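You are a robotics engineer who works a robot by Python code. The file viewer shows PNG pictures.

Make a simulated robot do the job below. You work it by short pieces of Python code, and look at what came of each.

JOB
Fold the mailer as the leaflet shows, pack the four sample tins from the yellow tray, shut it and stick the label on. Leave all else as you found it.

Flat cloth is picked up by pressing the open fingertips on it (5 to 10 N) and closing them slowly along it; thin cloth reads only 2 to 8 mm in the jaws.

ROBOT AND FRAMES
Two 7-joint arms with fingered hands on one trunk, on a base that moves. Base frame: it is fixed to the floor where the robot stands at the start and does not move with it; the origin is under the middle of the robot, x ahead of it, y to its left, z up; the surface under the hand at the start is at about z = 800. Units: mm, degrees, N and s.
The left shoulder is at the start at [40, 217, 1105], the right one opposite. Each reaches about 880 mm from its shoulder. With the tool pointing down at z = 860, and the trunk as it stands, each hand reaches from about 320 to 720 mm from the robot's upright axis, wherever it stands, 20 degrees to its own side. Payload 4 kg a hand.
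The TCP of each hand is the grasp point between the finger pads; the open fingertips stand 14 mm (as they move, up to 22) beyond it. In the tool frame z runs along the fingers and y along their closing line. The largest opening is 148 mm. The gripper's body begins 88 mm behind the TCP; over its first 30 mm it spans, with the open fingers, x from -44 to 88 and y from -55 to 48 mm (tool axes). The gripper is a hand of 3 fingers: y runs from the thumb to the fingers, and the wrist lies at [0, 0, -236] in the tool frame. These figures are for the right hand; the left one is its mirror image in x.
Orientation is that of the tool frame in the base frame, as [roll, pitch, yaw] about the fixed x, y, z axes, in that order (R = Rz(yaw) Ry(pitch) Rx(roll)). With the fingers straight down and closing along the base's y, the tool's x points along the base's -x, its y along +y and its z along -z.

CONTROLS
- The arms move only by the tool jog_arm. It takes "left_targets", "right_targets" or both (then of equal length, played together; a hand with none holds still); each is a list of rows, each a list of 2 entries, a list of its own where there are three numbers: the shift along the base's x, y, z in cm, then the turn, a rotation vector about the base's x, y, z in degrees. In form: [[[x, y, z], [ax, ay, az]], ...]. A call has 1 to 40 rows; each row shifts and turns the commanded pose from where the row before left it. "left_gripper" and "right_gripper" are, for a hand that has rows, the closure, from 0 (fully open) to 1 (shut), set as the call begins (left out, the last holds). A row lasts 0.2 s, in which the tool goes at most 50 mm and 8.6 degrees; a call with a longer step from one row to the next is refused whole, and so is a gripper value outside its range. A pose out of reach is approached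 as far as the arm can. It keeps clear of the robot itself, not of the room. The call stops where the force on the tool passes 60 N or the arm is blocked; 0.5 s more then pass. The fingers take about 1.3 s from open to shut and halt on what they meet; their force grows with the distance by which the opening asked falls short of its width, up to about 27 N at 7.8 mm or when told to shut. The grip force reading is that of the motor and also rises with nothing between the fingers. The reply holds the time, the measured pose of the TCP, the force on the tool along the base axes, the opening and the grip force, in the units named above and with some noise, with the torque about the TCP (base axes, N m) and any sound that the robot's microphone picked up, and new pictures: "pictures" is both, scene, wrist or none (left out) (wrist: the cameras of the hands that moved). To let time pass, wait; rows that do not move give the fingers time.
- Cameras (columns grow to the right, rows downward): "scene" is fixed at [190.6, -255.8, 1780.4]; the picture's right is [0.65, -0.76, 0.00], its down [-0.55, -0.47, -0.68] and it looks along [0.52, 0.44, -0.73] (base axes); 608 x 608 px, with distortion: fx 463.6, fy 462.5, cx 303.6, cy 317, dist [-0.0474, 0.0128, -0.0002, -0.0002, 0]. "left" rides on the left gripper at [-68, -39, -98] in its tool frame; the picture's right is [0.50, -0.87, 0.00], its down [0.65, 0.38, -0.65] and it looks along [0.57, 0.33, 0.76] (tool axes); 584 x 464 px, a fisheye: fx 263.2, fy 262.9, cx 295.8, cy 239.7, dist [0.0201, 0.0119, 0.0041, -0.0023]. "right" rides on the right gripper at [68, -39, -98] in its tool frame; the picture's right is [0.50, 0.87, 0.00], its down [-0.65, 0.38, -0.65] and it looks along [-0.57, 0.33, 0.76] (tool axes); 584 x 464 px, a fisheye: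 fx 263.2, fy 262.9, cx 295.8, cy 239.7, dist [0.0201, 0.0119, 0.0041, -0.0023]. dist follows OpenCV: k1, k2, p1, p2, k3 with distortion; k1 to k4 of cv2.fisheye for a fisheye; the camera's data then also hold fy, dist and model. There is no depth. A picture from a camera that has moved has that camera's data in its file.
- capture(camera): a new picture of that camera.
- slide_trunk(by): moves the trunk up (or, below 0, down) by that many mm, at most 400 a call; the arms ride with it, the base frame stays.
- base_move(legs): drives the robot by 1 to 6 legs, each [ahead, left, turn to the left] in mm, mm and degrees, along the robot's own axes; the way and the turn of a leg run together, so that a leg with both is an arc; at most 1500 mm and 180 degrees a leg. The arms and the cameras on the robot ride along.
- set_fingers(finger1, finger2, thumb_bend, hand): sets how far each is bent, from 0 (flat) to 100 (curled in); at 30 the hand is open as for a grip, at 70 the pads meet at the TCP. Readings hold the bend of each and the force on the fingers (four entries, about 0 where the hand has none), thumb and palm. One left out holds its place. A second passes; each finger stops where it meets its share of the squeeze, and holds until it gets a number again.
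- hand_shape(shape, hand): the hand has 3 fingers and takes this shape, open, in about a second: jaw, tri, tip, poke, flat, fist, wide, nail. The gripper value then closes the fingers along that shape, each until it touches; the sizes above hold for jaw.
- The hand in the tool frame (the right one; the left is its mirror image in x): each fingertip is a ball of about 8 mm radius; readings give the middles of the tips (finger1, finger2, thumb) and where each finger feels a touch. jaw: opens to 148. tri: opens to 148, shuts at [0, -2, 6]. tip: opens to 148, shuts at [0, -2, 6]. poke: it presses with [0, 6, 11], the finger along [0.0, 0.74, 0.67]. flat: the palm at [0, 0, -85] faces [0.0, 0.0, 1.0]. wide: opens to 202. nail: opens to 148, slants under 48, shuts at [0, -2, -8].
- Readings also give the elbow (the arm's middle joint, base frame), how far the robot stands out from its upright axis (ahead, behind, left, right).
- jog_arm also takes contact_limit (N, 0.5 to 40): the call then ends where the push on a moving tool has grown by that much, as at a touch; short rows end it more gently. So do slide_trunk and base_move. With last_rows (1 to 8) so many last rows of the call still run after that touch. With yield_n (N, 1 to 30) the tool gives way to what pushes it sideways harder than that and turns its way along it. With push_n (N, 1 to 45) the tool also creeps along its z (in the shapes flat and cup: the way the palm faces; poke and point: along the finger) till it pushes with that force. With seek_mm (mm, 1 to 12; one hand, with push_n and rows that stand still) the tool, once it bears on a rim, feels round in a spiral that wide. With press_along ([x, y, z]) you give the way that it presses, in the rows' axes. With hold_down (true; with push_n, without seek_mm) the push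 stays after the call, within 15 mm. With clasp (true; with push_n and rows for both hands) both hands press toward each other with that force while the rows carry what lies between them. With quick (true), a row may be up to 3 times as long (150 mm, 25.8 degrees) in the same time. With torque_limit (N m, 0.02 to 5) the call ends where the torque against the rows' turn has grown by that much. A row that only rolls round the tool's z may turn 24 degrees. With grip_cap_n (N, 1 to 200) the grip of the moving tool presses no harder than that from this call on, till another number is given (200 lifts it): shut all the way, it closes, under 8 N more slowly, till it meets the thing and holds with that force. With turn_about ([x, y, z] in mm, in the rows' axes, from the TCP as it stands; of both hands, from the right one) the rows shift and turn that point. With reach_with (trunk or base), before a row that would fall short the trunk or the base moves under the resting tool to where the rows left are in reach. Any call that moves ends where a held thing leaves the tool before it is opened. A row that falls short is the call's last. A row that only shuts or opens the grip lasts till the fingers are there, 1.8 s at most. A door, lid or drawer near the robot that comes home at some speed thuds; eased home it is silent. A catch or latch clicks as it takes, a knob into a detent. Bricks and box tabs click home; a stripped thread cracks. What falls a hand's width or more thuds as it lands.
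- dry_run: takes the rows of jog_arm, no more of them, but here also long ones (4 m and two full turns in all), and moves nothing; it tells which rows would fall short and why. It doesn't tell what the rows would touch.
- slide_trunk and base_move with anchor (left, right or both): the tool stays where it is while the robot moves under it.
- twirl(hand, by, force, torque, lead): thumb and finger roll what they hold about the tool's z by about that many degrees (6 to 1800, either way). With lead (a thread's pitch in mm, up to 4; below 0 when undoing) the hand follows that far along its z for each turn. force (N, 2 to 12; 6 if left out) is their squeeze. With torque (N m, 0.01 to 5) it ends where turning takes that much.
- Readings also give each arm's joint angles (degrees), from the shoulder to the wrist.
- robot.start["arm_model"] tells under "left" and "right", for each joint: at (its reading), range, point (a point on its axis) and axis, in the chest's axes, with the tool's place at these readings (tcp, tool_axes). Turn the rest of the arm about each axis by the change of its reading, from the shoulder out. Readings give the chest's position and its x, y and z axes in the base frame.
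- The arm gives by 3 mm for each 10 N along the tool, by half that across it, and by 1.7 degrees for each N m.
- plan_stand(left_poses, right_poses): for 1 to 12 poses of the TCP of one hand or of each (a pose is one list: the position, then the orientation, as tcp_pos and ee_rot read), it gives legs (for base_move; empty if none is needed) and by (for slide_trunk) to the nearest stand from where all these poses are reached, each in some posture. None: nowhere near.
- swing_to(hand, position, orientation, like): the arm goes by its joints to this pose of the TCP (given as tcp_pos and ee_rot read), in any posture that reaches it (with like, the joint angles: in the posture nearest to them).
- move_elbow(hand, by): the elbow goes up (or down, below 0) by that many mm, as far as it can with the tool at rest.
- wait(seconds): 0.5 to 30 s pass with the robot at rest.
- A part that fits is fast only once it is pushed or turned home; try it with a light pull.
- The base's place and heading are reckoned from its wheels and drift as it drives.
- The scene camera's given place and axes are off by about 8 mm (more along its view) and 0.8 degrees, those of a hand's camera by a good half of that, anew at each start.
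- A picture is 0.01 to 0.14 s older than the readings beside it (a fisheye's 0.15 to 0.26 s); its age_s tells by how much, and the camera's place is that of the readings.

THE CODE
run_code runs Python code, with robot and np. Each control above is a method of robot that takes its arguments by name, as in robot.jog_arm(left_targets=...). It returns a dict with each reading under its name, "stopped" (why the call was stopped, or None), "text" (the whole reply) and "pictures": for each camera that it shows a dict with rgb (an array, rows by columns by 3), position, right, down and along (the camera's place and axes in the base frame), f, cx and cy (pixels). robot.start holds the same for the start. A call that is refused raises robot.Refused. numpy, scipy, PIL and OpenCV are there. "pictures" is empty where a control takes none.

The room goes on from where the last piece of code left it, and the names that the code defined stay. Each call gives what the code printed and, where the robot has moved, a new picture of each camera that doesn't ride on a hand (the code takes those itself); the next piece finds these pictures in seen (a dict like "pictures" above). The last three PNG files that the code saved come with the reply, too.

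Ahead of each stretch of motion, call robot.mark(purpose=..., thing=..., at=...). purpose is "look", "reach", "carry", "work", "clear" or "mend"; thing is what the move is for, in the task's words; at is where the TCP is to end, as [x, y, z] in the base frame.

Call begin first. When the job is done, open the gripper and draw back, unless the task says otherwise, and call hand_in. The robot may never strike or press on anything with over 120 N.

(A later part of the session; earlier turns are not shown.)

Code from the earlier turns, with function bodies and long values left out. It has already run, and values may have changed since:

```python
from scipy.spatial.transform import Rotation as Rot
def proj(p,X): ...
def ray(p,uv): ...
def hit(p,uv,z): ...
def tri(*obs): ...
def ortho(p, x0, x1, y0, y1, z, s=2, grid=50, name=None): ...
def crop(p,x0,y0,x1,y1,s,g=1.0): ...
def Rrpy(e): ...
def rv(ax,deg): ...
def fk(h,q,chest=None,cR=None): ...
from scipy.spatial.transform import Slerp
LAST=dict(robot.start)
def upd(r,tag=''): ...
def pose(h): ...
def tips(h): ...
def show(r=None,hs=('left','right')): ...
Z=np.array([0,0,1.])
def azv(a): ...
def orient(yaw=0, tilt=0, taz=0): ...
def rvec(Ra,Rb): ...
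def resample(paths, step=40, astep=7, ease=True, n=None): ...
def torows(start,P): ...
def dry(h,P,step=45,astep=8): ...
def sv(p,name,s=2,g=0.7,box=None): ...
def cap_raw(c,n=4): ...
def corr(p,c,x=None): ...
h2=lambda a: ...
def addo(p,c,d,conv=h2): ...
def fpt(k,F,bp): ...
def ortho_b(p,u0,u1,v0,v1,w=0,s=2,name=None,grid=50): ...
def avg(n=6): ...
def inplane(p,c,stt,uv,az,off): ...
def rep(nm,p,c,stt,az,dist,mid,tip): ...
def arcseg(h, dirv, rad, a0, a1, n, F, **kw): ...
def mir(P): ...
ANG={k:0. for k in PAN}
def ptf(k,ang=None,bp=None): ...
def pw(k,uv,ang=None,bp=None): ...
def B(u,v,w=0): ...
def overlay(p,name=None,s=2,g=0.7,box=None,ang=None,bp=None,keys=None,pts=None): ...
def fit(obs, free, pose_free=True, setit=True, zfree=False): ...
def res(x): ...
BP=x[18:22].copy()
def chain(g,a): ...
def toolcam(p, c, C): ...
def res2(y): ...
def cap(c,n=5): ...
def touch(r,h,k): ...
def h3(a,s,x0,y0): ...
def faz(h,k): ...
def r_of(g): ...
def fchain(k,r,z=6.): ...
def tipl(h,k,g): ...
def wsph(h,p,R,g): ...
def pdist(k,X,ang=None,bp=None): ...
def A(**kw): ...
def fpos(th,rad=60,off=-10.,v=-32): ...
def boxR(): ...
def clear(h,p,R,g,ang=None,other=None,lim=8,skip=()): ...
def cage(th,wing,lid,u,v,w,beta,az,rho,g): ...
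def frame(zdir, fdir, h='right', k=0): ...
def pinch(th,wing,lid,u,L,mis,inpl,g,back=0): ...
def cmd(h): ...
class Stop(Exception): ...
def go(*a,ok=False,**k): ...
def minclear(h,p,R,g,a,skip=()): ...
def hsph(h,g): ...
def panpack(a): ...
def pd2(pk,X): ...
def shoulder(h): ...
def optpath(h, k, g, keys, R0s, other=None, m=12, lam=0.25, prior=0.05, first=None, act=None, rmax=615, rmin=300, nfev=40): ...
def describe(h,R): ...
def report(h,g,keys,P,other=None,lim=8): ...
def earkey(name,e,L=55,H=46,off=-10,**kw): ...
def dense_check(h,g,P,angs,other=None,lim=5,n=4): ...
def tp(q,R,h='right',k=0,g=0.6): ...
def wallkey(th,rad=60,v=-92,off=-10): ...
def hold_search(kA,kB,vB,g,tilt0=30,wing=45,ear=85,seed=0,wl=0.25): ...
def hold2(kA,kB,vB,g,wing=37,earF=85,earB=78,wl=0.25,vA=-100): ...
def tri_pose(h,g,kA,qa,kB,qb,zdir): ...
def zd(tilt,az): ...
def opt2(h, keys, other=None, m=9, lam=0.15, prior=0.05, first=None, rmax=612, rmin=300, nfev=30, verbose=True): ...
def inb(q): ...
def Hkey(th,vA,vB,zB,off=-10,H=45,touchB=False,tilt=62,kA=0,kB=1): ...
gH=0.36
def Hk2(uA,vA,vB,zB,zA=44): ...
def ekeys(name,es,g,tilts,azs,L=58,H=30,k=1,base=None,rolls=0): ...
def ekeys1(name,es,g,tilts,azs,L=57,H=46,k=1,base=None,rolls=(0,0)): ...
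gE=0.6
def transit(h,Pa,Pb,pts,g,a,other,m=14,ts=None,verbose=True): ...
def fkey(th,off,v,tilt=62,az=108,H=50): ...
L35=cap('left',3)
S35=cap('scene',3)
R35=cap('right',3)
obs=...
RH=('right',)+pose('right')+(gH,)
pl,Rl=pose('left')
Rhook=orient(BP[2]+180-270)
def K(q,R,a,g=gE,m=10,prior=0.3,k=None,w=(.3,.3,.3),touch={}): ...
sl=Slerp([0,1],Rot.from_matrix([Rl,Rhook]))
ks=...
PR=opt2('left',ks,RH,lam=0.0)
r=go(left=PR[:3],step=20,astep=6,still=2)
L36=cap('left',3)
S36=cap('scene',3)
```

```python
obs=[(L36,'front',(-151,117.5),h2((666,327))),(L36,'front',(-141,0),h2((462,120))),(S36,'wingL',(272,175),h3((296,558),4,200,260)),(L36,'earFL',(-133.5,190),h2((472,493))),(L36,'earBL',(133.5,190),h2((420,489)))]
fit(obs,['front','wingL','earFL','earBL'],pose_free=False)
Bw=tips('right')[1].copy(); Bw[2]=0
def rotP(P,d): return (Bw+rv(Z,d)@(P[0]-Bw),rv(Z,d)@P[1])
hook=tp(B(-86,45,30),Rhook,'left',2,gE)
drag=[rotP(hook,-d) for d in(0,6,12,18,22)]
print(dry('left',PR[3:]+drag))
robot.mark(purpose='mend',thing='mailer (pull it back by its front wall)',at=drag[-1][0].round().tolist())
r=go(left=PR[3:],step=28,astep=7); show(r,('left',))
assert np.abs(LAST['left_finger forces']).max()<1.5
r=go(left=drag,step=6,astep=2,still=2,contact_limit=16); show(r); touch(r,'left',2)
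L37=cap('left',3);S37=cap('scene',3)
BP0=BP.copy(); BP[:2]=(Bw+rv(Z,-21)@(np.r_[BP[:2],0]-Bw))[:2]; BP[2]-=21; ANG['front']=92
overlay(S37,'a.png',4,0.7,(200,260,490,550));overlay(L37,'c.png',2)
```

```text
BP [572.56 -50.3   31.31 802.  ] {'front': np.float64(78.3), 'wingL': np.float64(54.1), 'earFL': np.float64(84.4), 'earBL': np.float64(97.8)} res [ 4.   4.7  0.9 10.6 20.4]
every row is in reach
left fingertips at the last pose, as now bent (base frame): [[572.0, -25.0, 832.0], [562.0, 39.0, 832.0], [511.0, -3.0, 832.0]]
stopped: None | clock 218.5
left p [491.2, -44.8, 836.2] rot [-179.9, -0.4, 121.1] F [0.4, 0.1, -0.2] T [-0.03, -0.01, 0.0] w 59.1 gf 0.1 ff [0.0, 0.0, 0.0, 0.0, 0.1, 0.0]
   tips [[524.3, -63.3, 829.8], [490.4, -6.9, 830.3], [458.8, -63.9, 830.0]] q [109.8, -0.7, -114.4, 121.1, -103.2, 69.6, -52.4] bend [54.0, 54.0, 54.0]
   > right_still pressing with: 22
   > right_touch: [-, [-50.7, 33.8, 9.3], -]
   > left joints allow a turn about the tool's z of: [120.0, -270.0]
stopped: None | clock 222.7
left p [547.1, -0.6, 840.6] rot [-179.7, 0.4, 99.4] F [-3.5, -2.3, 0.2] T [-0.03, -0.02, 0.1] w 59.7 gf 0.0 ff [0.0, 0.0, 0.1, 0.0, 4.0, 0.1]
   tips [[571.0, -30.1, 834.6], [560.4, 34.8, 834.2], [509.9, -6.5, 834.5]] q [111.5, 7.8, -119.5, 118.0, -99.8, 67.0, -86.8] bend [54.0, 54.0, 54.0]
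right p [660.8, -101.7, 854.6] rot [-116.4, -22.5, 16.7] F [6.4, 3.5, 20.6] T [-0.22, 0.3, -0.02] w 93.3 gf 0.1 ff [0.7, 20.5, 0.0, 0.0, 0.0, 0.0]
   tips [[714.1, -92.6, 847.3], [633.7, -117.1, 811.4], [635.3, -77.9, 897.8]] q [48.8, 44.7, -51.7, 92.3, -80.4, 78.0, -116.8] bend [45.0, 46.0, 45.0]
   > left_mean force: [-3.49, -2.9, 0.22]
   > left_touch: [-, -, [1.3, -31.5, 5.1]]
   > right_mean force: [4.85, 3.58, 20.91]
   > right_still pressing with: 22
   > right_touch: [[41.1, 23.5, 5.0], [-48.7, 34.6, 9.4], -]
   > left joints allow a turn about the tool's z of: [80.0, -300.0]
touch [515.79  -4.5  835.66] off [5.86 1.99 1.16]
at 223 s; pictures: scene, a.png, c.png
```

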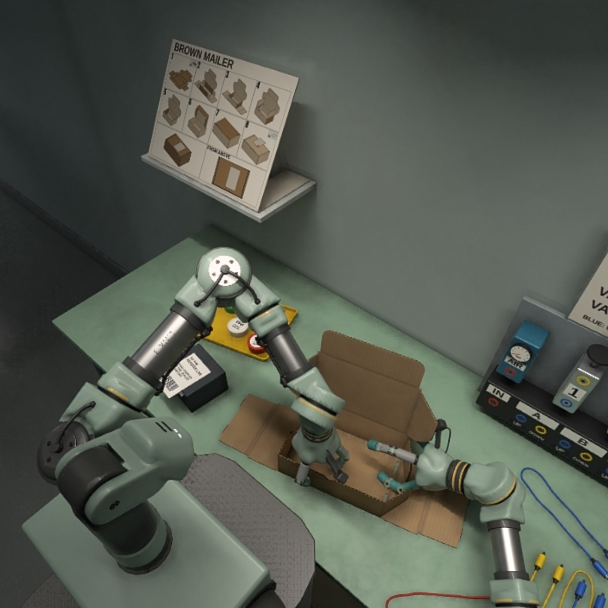

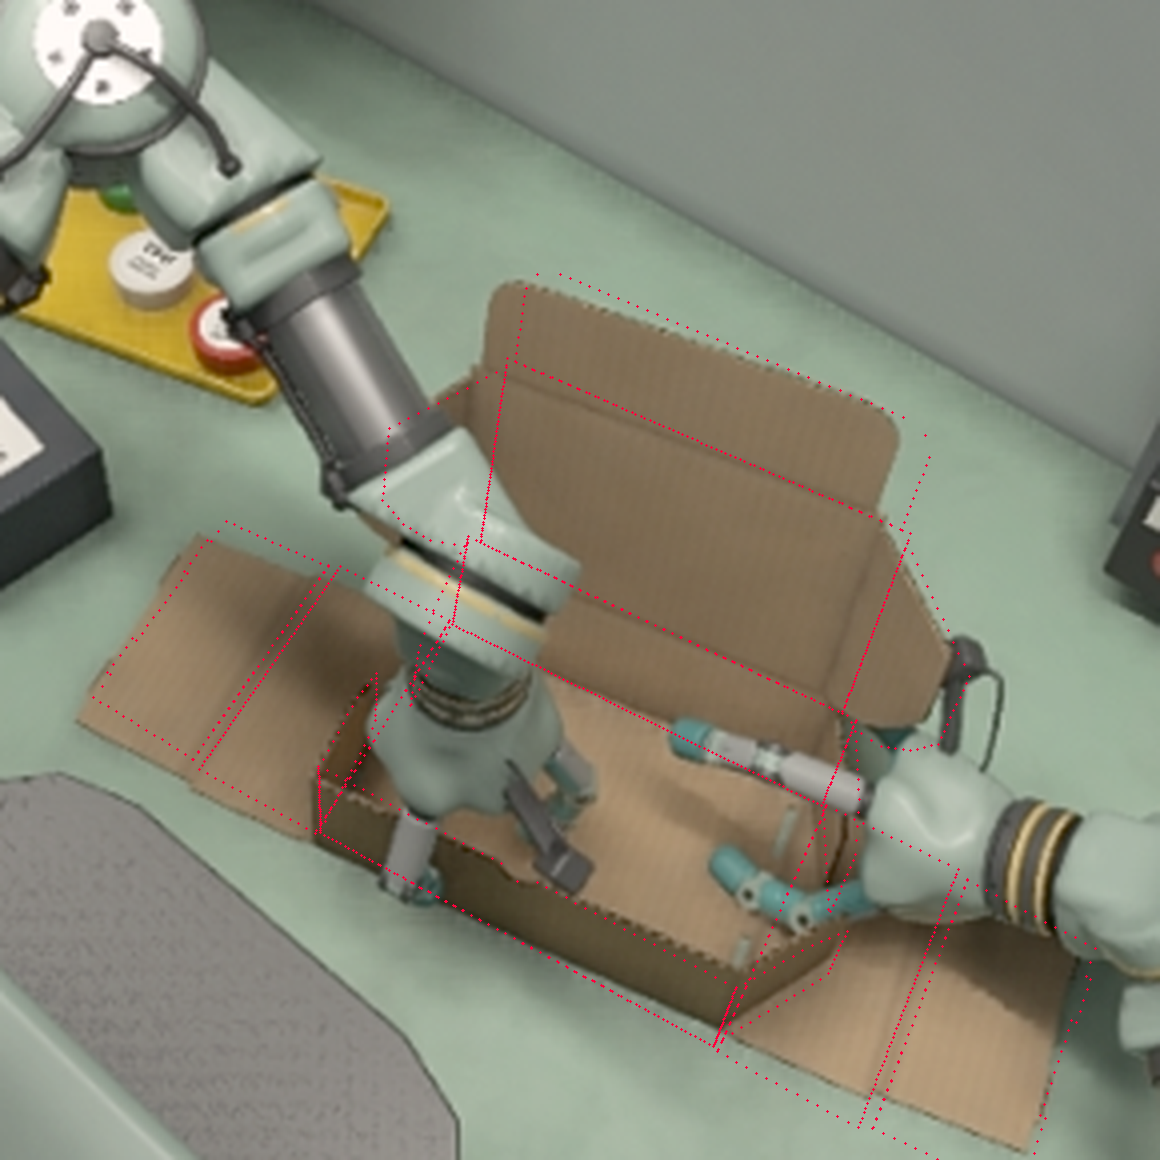

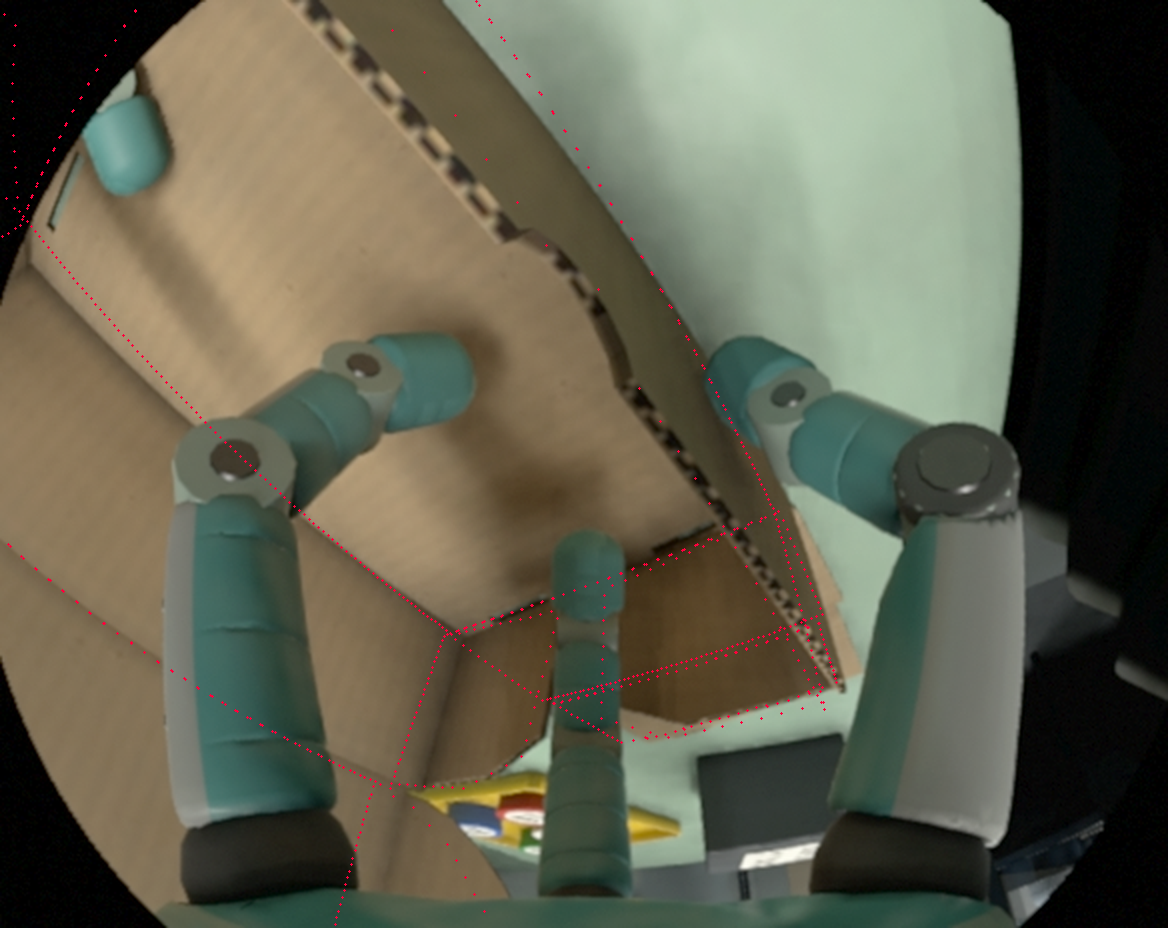

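```python
s4=lambda q:h3(q,4,200,260)
obs=[(S37,'inL',(70.2,275),s4((198,535))),(S37,'inL',(-70.2,275),s4((78,718))),(S37,'inR',(-70.2,-275),s4((1030,1153))),(S37,'base',(-75.5,-120),s4((722,1026))),(L37,'base',(75.5,117.5),h2((462,634))),(L37,'base',(75.5,-117.5),h2((31,259))),(L37,'base',(53,-114),h2((52,228)))]
fit(obs,[])
obs=[(S37,'lid',(300,109.5),s4((478,372))),(S37,'lid',(300,-109.5),s4((878,515))),(S37,'lid',(151,-109.5),s4((828,692))),(L37,'back',(151,117.5),h2((425,786))),(L37,'front',(-151,117.5),h2((843,690))),(S37,'front',(-151,-117.5),s4((738,968))),(S37,'wingR',(272,-175),s4((952,652)))]
fit(obs,['back','lid','front','wingR'],pose_free=False)
print([inb(t).round(1) for t in tips('right')],inb(tips('left')[2]))
overlay(S37,'a.png',4,0.7,(200,260,490,550))
```

```text
BP [605.67 -31.28  14.23 802.  ] {} res [1.4 0.9 0.2 2.3 1.5 1.3 3.1]
BP [605.67 -31.28  14.23 802.  ] {'back': np.float64(84.2), 'lid': np.float64(-1.6), 'front': np.float64(90.1), 'wingR': np.float64(43.8)} res [2.1 3.8 1.7 5.  4.6 2.3 1.4]
[array([ 90.1, -86.1,  45.3]), array([  6.1, -90.1,   9.4]), array([ 17.3, -52.5,  95.8])] [-86.7   47.56  32.5 ]
at 223 s; pictures: a.png
```

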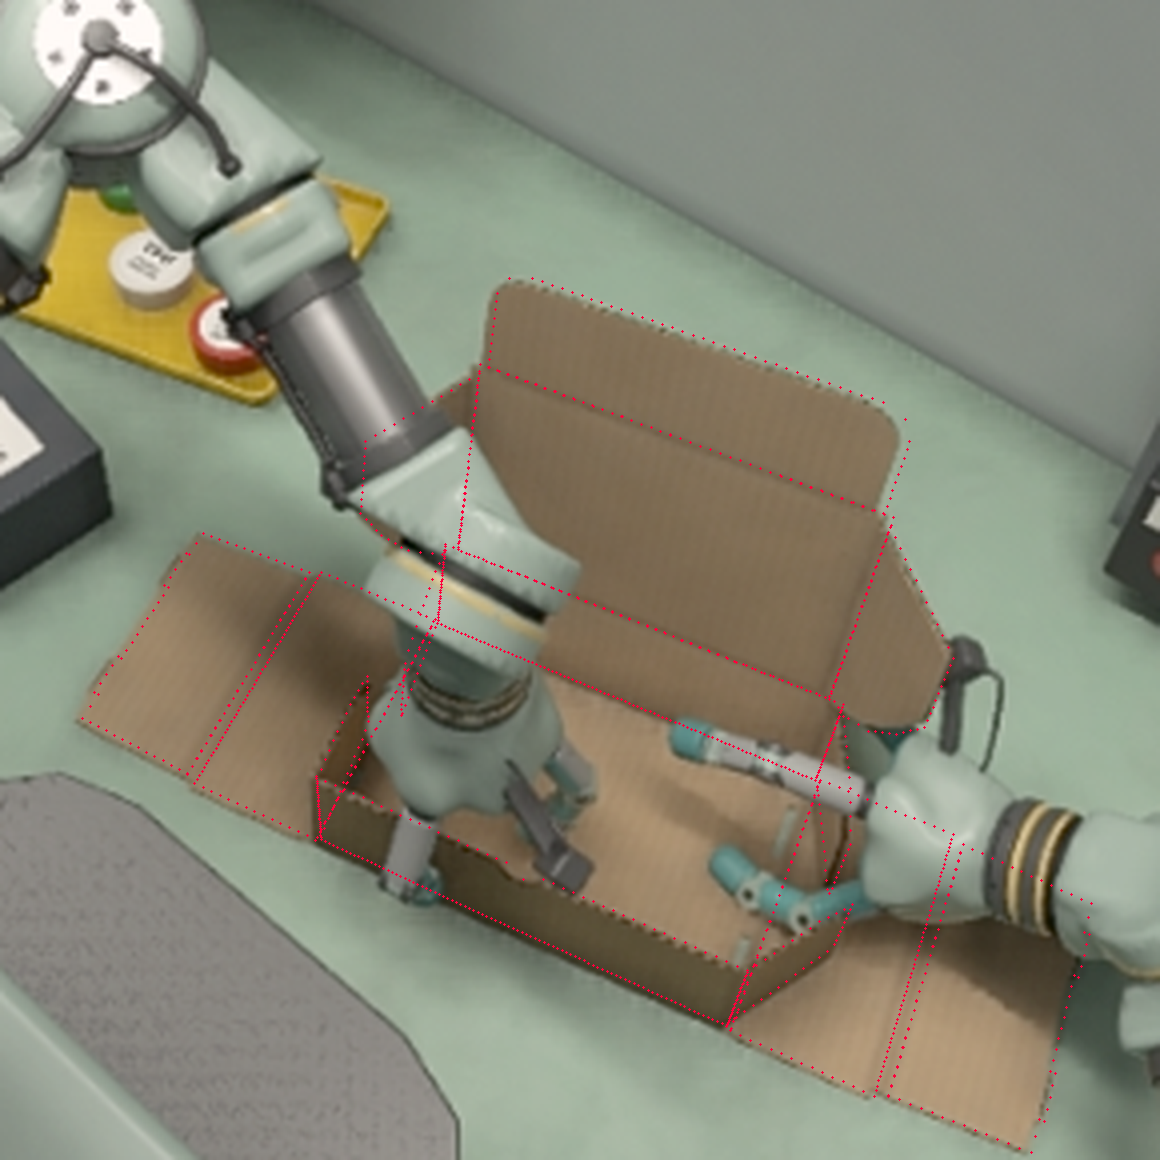

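```python
Bw=tips('right')[1].copy(); Bw[2]=0
c=cmd('left'); drag=[rotP(c,-d) for d in(4.5,9,13)]
r=go(left=drag,start={'left':c},step=6,astep=2,still=3,contact_limit=14); show(r); touch(r,'left',2)
L38=cap('left',3);S38=cap('scene',3)
BP[:2]=(Bw+rv(Z,-13)@(np.r_[BP[:2],0]-Bw))[:2]; BP[2]-=13; ANG.update(back=86,lid=0)
overlay(S38,'a.png',4,0.7,(200,260,490,550));overlay(L38,'c.png',2)
```

```text
stopped: None | clock 225.5
left p [574.0, 16.9, 839.3] rot [-179.6, 0.7, 86.5] F [-7.2, -2.8, 1.1] T [-0.03, 0.08, 0.07] w 60.2 gf 0.1 ff [0.1, 0.0, 0.0, 0.1, 7.4, 0.0]
   tips [[590.7, -17.3, 833.5], [594.8, 48.4, 832.7], [535.4, 18.8, 833.2]] q [111.7, 10.5, -121.5, 114.5, -97.4, 66.5, -106.9] bend [54.0, 54.0, 53.0]
right p [661.2, -102.4, 854.2] rot [-116.1, -22.4, 16.1] F [6.8, 1.4, 20.7] T [0.02, 0.39, -0.33] w 95.1 gf 0.0 ff [4.1, 22.6, 0.0, 0.0, 0.0, 1.3]
   tips [[716.9, -95.4, 846.9], [629.7, -117.9, 811.6], [636.0, -78.6, 897.6]] q [48.4, 44.8, -51.5, 92.2, -80.2, 77.5, -116.6] bend [43.0, 45.0, 44.0]
   > left_mean force: [-6.87, -2.39, 1.05]
   > left_touch: [-, -, [0.5, -32.8, 5.9]]
   > right_mean force: [7.39, 2.14, 21.25]
   > right_still pressing with: 22
   > right_touch: [[45.1, 25.4, 5.1], [-51.9, 33.5, 8.9], -]
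   > left joints allow a turn about the tool's z of: [60.0, -320.0]
touch [541.25  19.33 833.62] off [5.85 0.55 0.45]
at 226 s; pictures: scene, a.png, c.png
```

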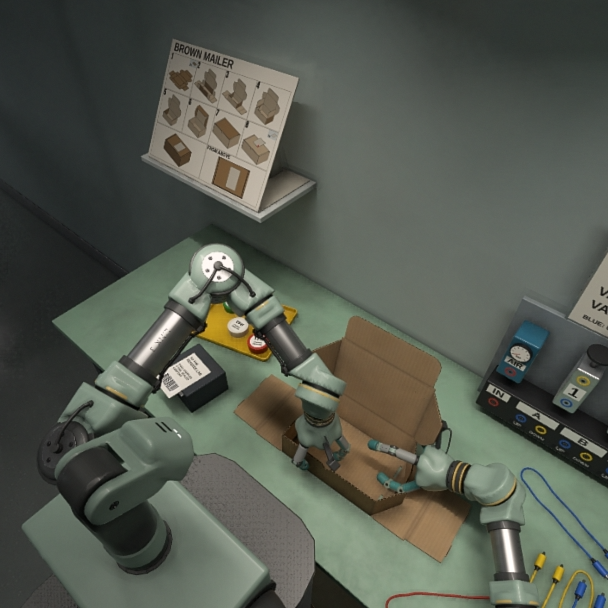

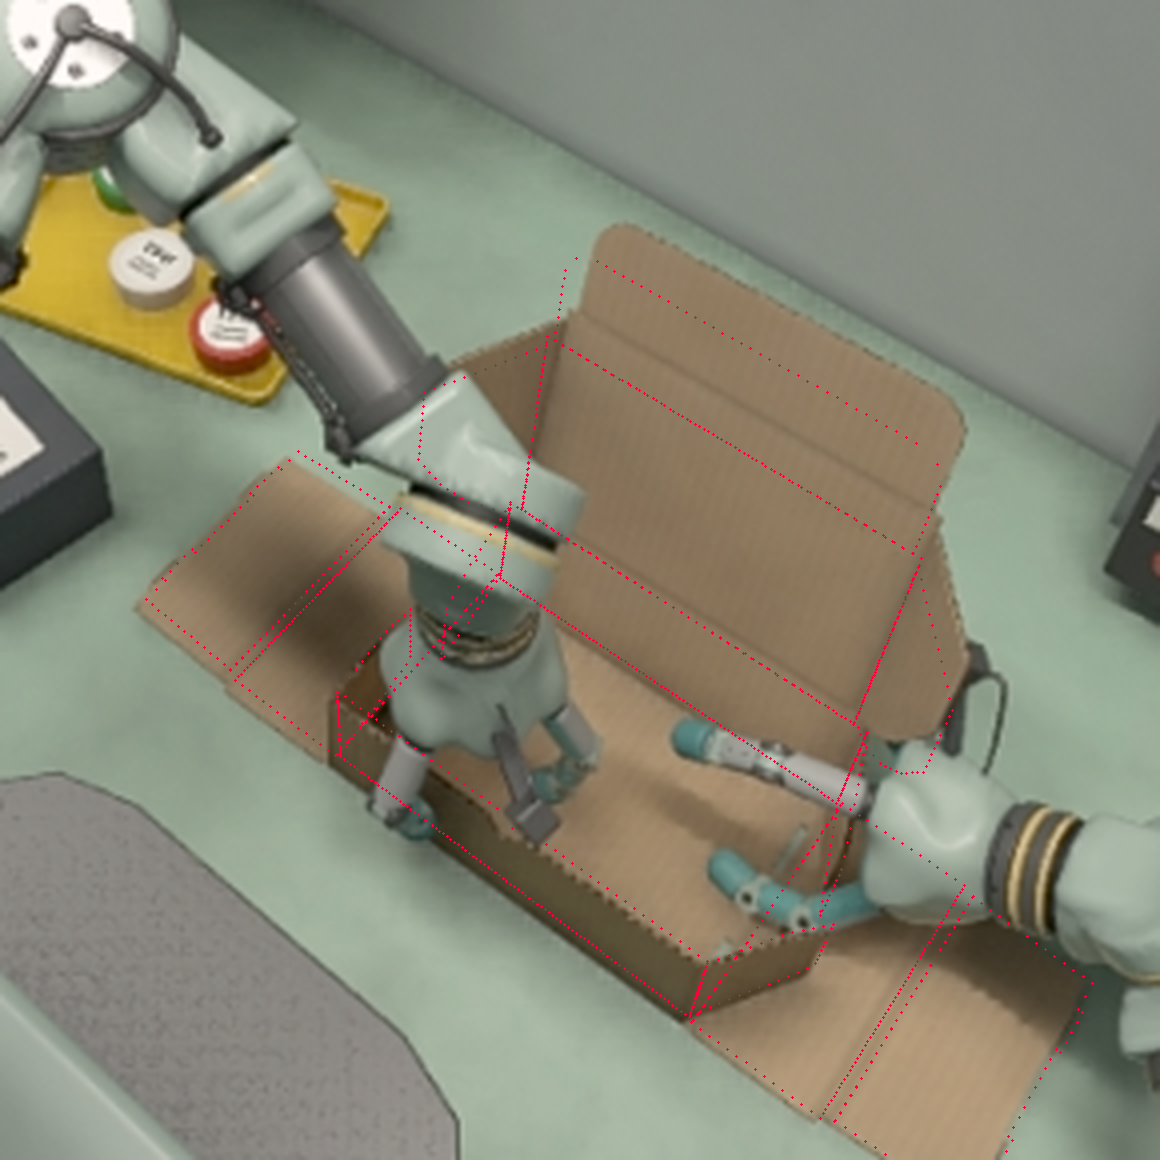

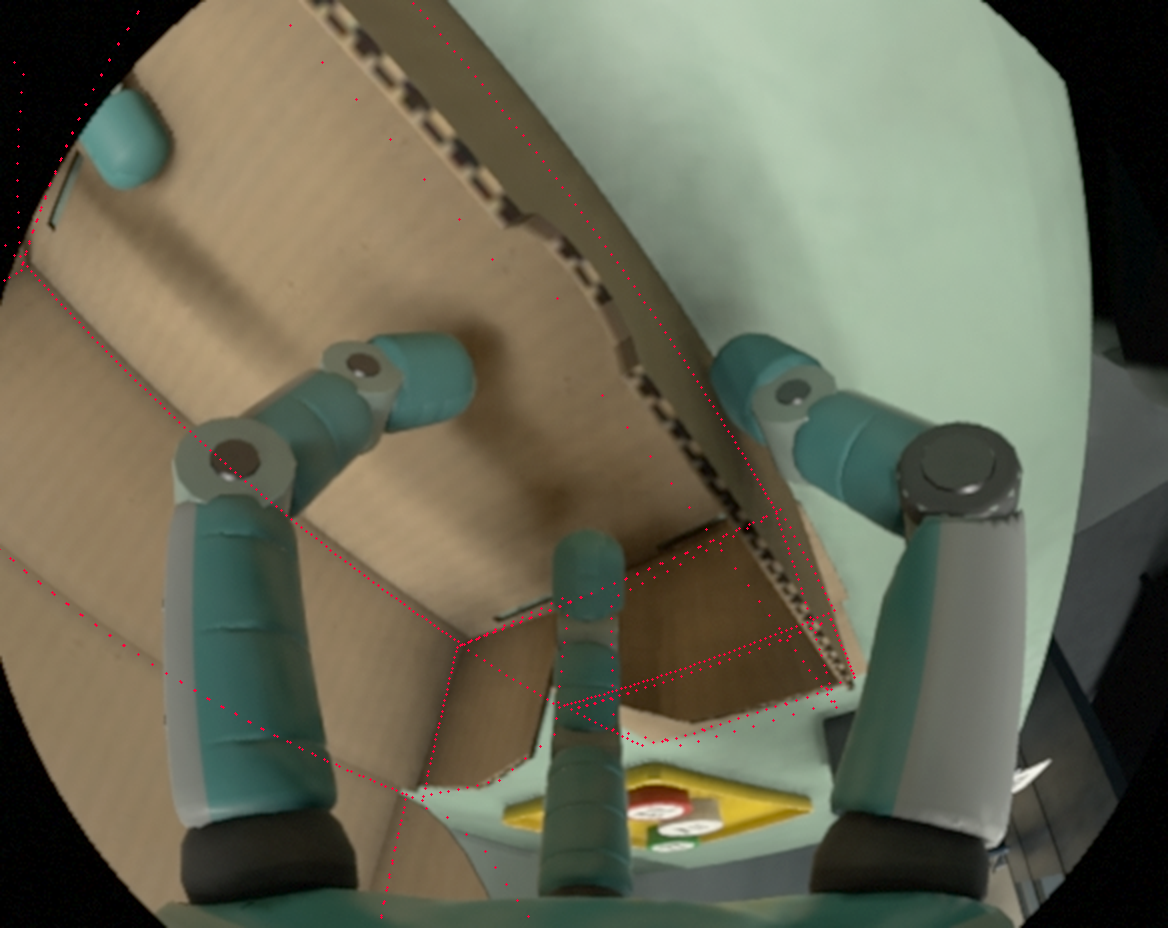

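```python
obs=[(S38,'inL',(70.2,275),s4((288,458))),(S38,'inL',(-70.2,275),s4((135,607))),(S38,'outL',(-77,196.5),s4((224,690))),(S38,'outR',(-77,-196.5),s4((815,1120))),(S38,'base',(-75.5,-120),s4((688,1020))),(L38,'base',(75.5,117.5),h2((462,640))),(L38,'base',(75.5,-117.5),h2((29,258))),(L38,'base',(53,-114),h2((52,227)))]
fit(obs,[])
obs=[(S38,'lid',(300,109.5),s4((572,315))),(S38,'lid',(300,-109.5),s4((938,513))),(S38,'lid',(151,-109.5),s4((855,712))),(L38,'back',(151,117.5),h2((422,786))),(L38,'front',(-151,117.5),h2((852,686))),(S38,'front',(-151,-117.5),s4((706,962))),(S38,'wingR',(272,-175),s4((970,655))),(S38,'tuck',(369.5,0),s4((790,312)))]
fit(obs,['back','lid','front','wingR'],pose_free=False)
print([inb(t).round(1) for t in tips('right')],inb(tips('left')[2]))
overlay(S38,'a.png',4,0.7,(200,260,490,550))
RH=('right',)+pose('right')+(gH,)
print(clear(*RH,ANG,None,8))
```

```text
BP [622.18 -26.74   1.73 802.  ] {} res [0.7 1.  1.2 0.9 1.  2.4 2.7 2. ]
BP [622.18 -26.74   1.73 802.  ] {'back': np.float64(80.7), 'lid': np.float64(-4.3), 'front': np.float64(90.1), 'wingR': np.float64(47.3)} res [1.5 2.3 1.3 6.9 7.6 0.9 2.7 1.6]
[array([ 92.6, -71.5,  44.9]), array([  4.7, -91.3,   9.6]), array([ 12.3, -52.2,  95.6])] [-85.37  48.12  31.17]
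['base/f1T 1', 'back/f0T -1', 'earFR/f1p 7', 'earBR/f1p -3', 'outR/f1m 5', 'wingR/cam -7', 'table/f1T 3']
at 226 s; pictures: a.png
```

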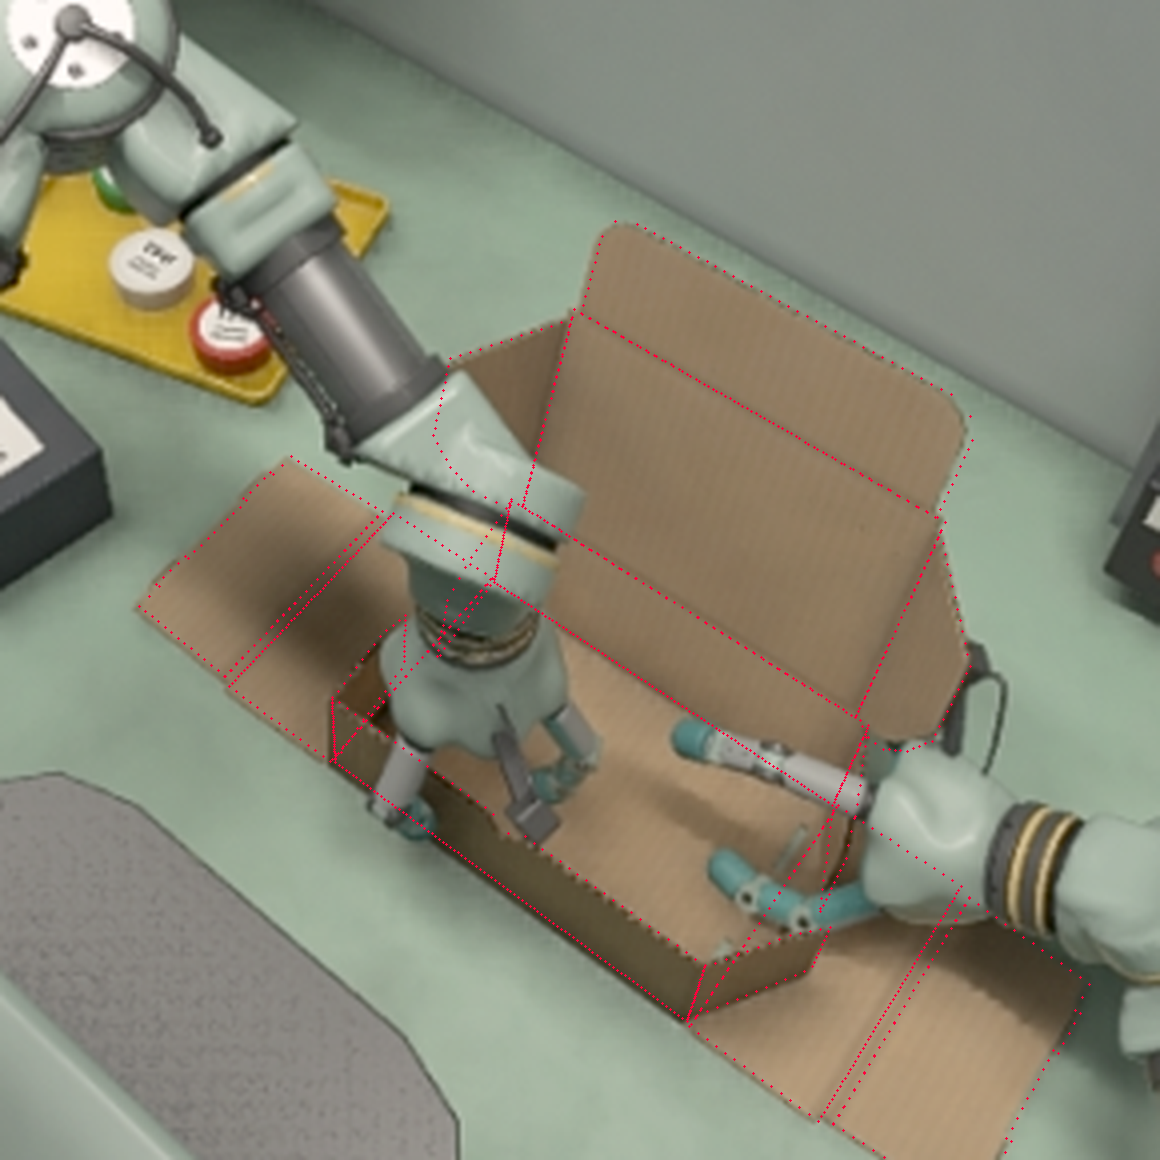

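```python
pl,Rl=pose('left'); gN=0.84
ANG.update(front=87,earFL=85,earBL=98)
def wkey(w,lid,off,tilt,az,L=50,s=88,yaw=None,m=9):
    a=A(wingL=w,lid=lid,back=81); q=pw('wingL',(151+s,109.5+L,off),a); R=frame(zd(tilt,az),azv(az+180 if yaw is None else yaw)+Z*0.3,'left',1); Rp,_=ptf('wingL',a)
    return dict(a=a,g=gN,t=[(1,q,np.diag([0.5,1.0,2.5])@Rp.T)],touch={'wingL':[1]},init=tp(q,R,'left',1,gN),prior=0.15,m=m)
kU=[wkey(54,-3,22,42,205,yaw=50),wkey(54,-3,8,42,203,yaw=50),wkey(35,-6,8,42,195,yaw=45),wkey(10,-12,8,40,185,yaw=40),wkey(-12,-18,8,38,175,yaw=35),wkey(-30,-22,8,36,168,yaw=30)]
PU=opt2('left',kU,RH,lam=0.25,first=None)
rel=[(pl+boxR()@[-7,0,4],Rl),(pl+boxR()@[-10,2,62],Rl)]
T4=transit('left',rel[-1],PU[0],[B(-45,68,130),B(0,100,160)],[0.7,0.84],ANG,RH,m=14)
dense_check('left',[gE,gE,gE,0.7,gN,gN],[(pl,Rl)]+rel+T4+PU[:1],ANG,RH,10)
print(dry('left',rel+T4+PU))
```

```text
cost 36.1
tilt 49 az 205 tips [[51, 91, 155], [53, 121, 172], [31, 118, 146]] wr [ 499    6 1118] []
tilt 52 az 205 tips [[59, 103, 152], [61, 132, 170], [39, 130, 144]] wr [ 500   15 1107] ['wingL/f1T 0']
tilt 47 az 196 tips [[69, 116, 153], [76, 146, 169], [53, 144, 144]] wr [ 513   60 1121] ['wingL/f1T 0']
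tilt 40 az 182 tips [[91, 127, 152], [103, 157, 163], [77, 157, 140]] wr [ 552  119 1138] ['wingL/f1T -0']
tilt 35 az 162 tips [[110, 133, 145], [129, 160, 152], [101, 163, 133]] wr [ 599  172 1144] ['wingL/f1T 0']
tilt 32 az 140 tips [[122, 134, 139], [148, 157, 141], [119, 165, 124]] wr [ 649  212 1141] ['wingL/f1T 0']
cost 0.0
tilt 16 az 208 tips [[-32, 41, 123], [-26, 92, 132], [-73, 74, 117]] wr [ 518    9 1159] []
tilt 33 az 207 tips [[9, 83, 154], [14, 115, 165], [-14, 107, 146]] wr [ 506   15 1161] []
{'0:front/f2T': -1.0, '1:front/f2T': 4.0}
every row is in reach
left fingertips at the last pose, as now bent (base frame): [[737.0, 94.0, 944.0], [784.0, 140.0, 949.0], [728.0, 154.0, 916.0]]
at 226 s; pictures: scene
```

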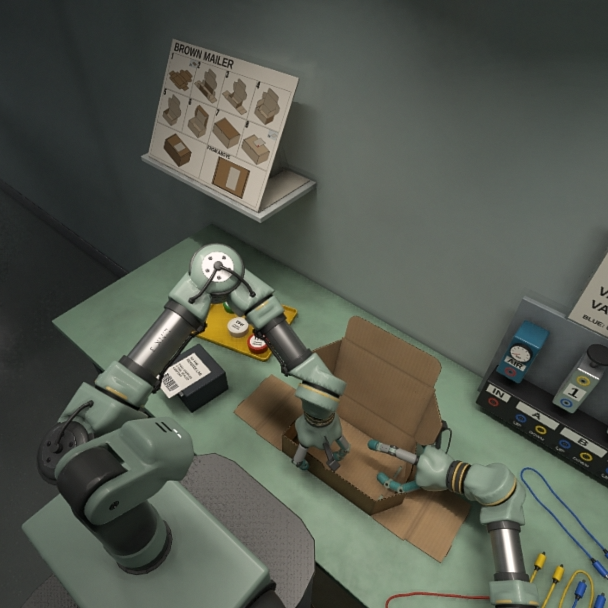

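```python
robot.mark(purpose='mend',thing='left lid wing (folded too early; flatten it again)',at=PU[-1][0].round().tolist())
r=go(left=rel,start={'left':cmd('left')},step=24)
r=go(left=T4+PU[:1],lg=gN,step=35,astep=7.5,still=2); show(r)
L39=cap('left',3);S39=cap('scene',3)
overlay(S39,'a.png',4,0.7,(200,260,490,550));overlay(L39,'c.png',2)
print([inb(t).round(1) for t in tips('right')])
```

```text
stopped: None | clock 229.5
left p [660.2, 84.1, 964.5] rot [138.3, -29.6, 87.4] F [0.1, -0.2, 0.2] T [0.0, -0.02, -0.02] w 24.0 gf 0.1 ff [0.0, 0.0, 0.1, 0.0, 0.0, 0.0]
   tips [[671.4, 67.9, 958.5], [671.5, 97.3, 975.2], [649.8, 93.5, 948.6]] q [136.7, -5.6, -134.9, 127.3, -127.7, 81.5, -91.1] bend [64.0, 64.0, 64.0]
right p [660.7, -102.1, 854.5] rot [-115.9, -21.9, 15.9] F [4.8, 2.9, 23.6] T [0.0, 0.65, -0.41] w 94.6 gf 0.1 ff [5.9, 25.0, 0.0, 0.0, 0.1, 2.3]
   tips [[716.3, -93.7, 846.8], [629.5, -117.4, 810.6], [636.0, -78.3, 898.2]] q [48.2, 44.7, -51.5, 92.2, -80.0, 77.5, -116.4] bend [44.0, 45.0, 44.0]
   > left_mean force: [0.26, 0.27, 0.14]
   > right_mean force: [5.78, 2.86, 22.61]
   > right_still pressing with: 22
   > right_touch: [[42.5, 24.8, 4.3], [-52.0, 35.0, 8.4], -]
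   > left joints allow a turn about the tool's z of: [70.0, -300.0]
[array([ 92.1, -69.8,  44.8]), array([  4.6, -90.8,   8.6]), array([ 12.3, -51.9,  96.2])]
at 229 s; pictures: scene, a.png, c.png
```

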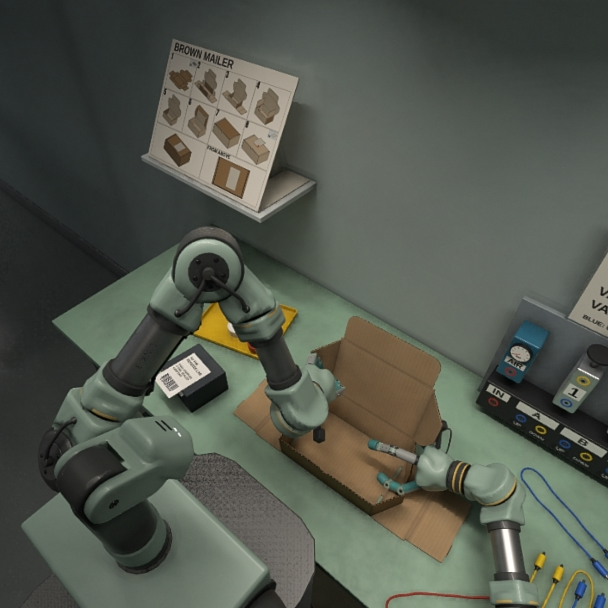

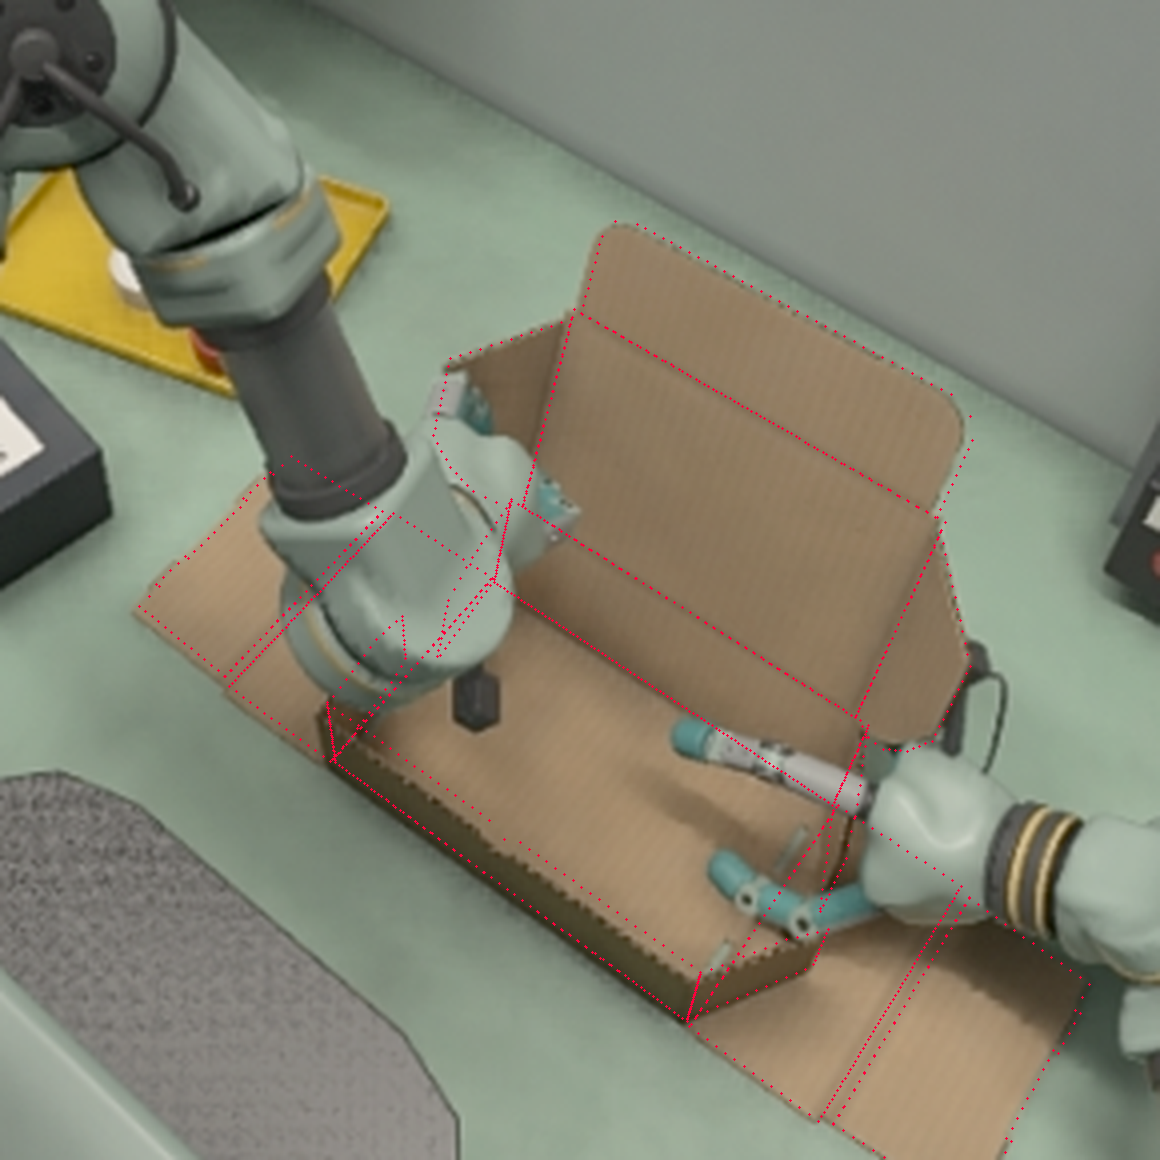

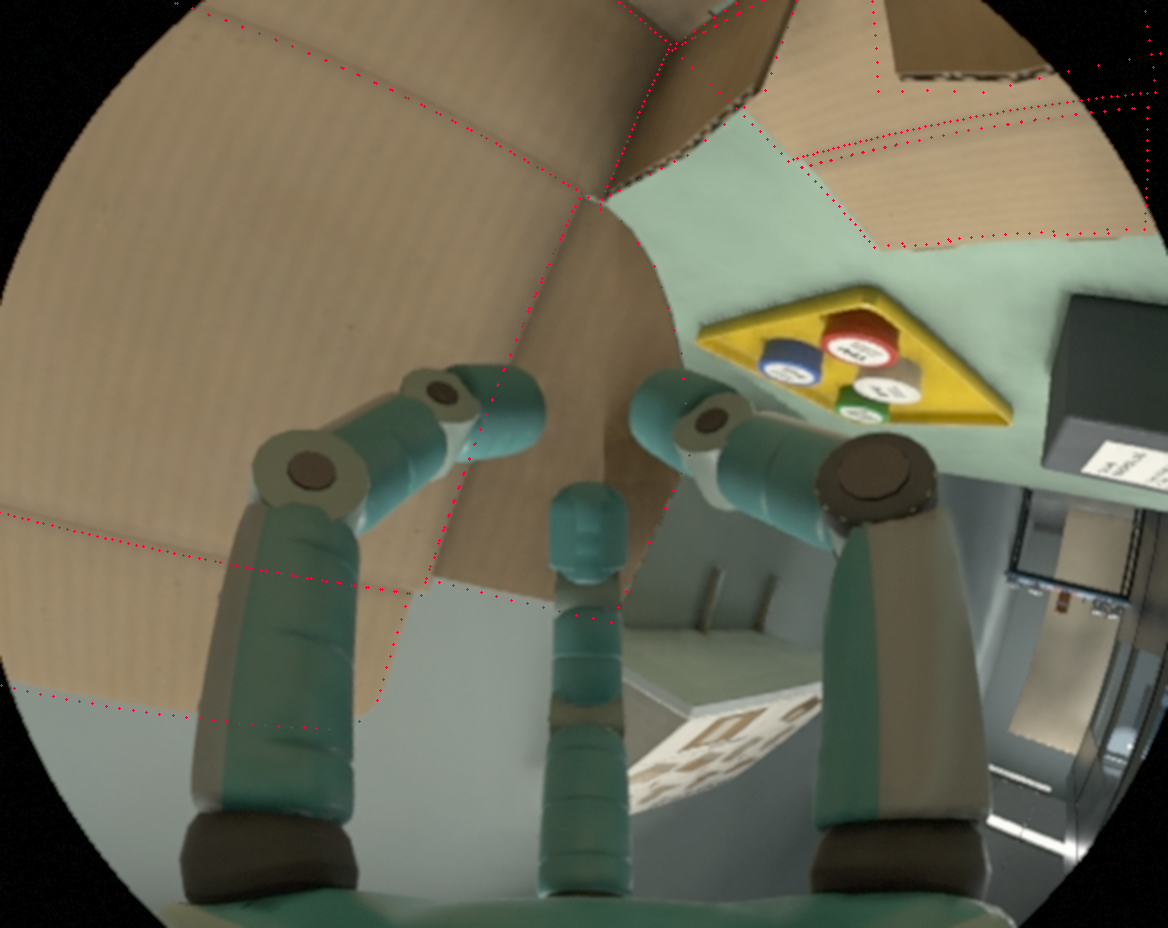

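```python
R39=cap('right',3)
obs=[(S39,'front',(-151,117.5),s4((319,710))),(S39,'front',(-151,-117.5),s4((690,988))),(L39,'earFL',(-133.5,190),h2((900,77))),(L39,'earBL',(133.5,190),h2((797,2))),(L39,'earBL',(146,165),h2((760,90))),(L39,'back',(151,117.5),h2((606,195))),(S39,'earFR',(-133.5,-190),s4((812,932))),(S39,'earBR',(82,-190),s4((832,884)))]
fit(obs,['front','earFL','earBL','back','earFR','earBR'],pose_free=False)
p0,R0=pose('right'); tB=tips('right')[1]; out=[]
for ru in(0,3,6,9):
  for rv_ in(0,-3,-6,-9,-12):
    for rz in(4,0,-4,-8):
        Q=Rot.from_rotvec(boxR()@np.radians([ru,rv_,rz])).as_matrix(); R=Q@R0; p=tB+Q@(p0-tB)
        a_=inb(p+R@tipl('right',0,gH)); th=90-np.degrees(np.arctan((a_[0]-83.2)/a_[2]))
        a=A(back=th,lid=0,wingR=44,front=82); S,N=wsph('right',p,R,gH); N=np.array(N)
        d={}
        for k in('wingR','earBR','earFR','lid'):
            x=pdist(k,S[:,:3],a)-S[:,3]; d[k]=(round(x.min()),str(N[x.argmin()]))
        out.append((min(d['wingR'][0]+2,d['earBR'][0],d['earFR'][0]+1),ru,rv_,rz,round(th,1),describe('right',R),d))
print([o for o in out if o[1:4]==(0,0,0)])
for o in sorted([o for o in out if 83<o[4]<88],key=lambda o:-o[0])[:10]: print(o)
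overlay(R39,'b.png',2); overlay(S39,'a.png',10,0.7,(380,420,470,520))
```

```text
BP [622.18 -26.74   1.73 802.  ] {'front': np.float64(78.2), 'earFL': np.float64(92.8), 'earBL': np.float64(104.6), 'back': np.float64(94.8), 'earFR': np.float64(62.4), 'earBR': np.float64(60.7)} res [ 2.2  1.   0.6  0.5 15.4 14.7  1.  11.5]
[(-4, 0, 0, 0, np.float64(80.2), 'tilt 66 az 276', {'wingR': (-6, 'body'), 'earBR': (-2, 'f1p'), 'earFR': (5, 'f1p'), 'lid': (8, 'f0m')})]
(1, 3, -6, -4, np.float64(85.2), 'tilt 69 az 269', {'wingR': (-1, 'cam'), 'earBR': (3, 'f1p'), 'earFR': (0, 'f1p'), 'lid': (4, 'f0m')})
(0, 3, -9, -4, np.float64(87.9), 'tilt 69 az 268', {'wingR': (-2, 'cam'), 'earBR': (3, 'f1p'), 'earFR': (-1, 'f1p'), 'lid': (2, 'f0m')})
(0, 6, -6, -4, np.float64(85.3), 'tilt 72 az 269', {'wingR': (5, 'cam'), 'earBR': (3, 'f1p'), 'earFR': (-1, 'f1p'), 'lid': (5, 'f0m')})
(0, 9, -6, -4, np.float64(85.5), 'tilt 75 az 269', {'wingR': (7, 'f0m'), 'earBR': (2, 'f1p'), 'earFR': (-1, 'f1p'), 'lid': (6, 'f0m')})
(-2, 3, -3, 0, np.float64(83.5), 'tilt 69 az 274', {'wingR': (0, 'body'), 'earBR': (-2, 'f1p'), 'earFR': (4, 'f1p'), 'lid': (7, 'f0m')})
(-2, 3, -6, 0, np.float64(86.4), 'tilt 69 az 273', {'wingR': (-2, 'body'), 'earBR': (-2, 'f1p'), 'earFR': (3, 'f1p'), 'lid': (6, 'f0m')})
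(-2, 3, -6, -8, np.float64(84.3), 'tilt 69 az 265', {'wingR': (-2, 'cam'), 'earBR': (0, 'f0m'), 'earFR': (-3, 'f1p'), 'lid': (3, 'f0m')})
(-2, 6, -3, 0, np.float64(83.7), 'tilt 72 az 274', {'wingR': (6, 'body'), 'earBR': (-2, 'f1p'), 'earFR': (3, 'f1p'), 'lid': (8, 'f0m')})
(-2, 6, -6, 0, np.float64(86.5), 'tilt 72 az 273', {'wingR': (5, 'body'), 'earBR': (-2, 'f1p'), 'earFR': (3, 'f1p'), 'lid': (6, 'f0m')})
(-2, 9, -3, 0, np.float64(83.8), 'tilt 75 az 274', {'wingR': (11, 'f0m'), 'earBR': (-2, 'f1p'), 'earFR': (3, 'f1p'), 'lid': (9, 'f0m')})
at 229 s; pictures: b.png, a.png
```

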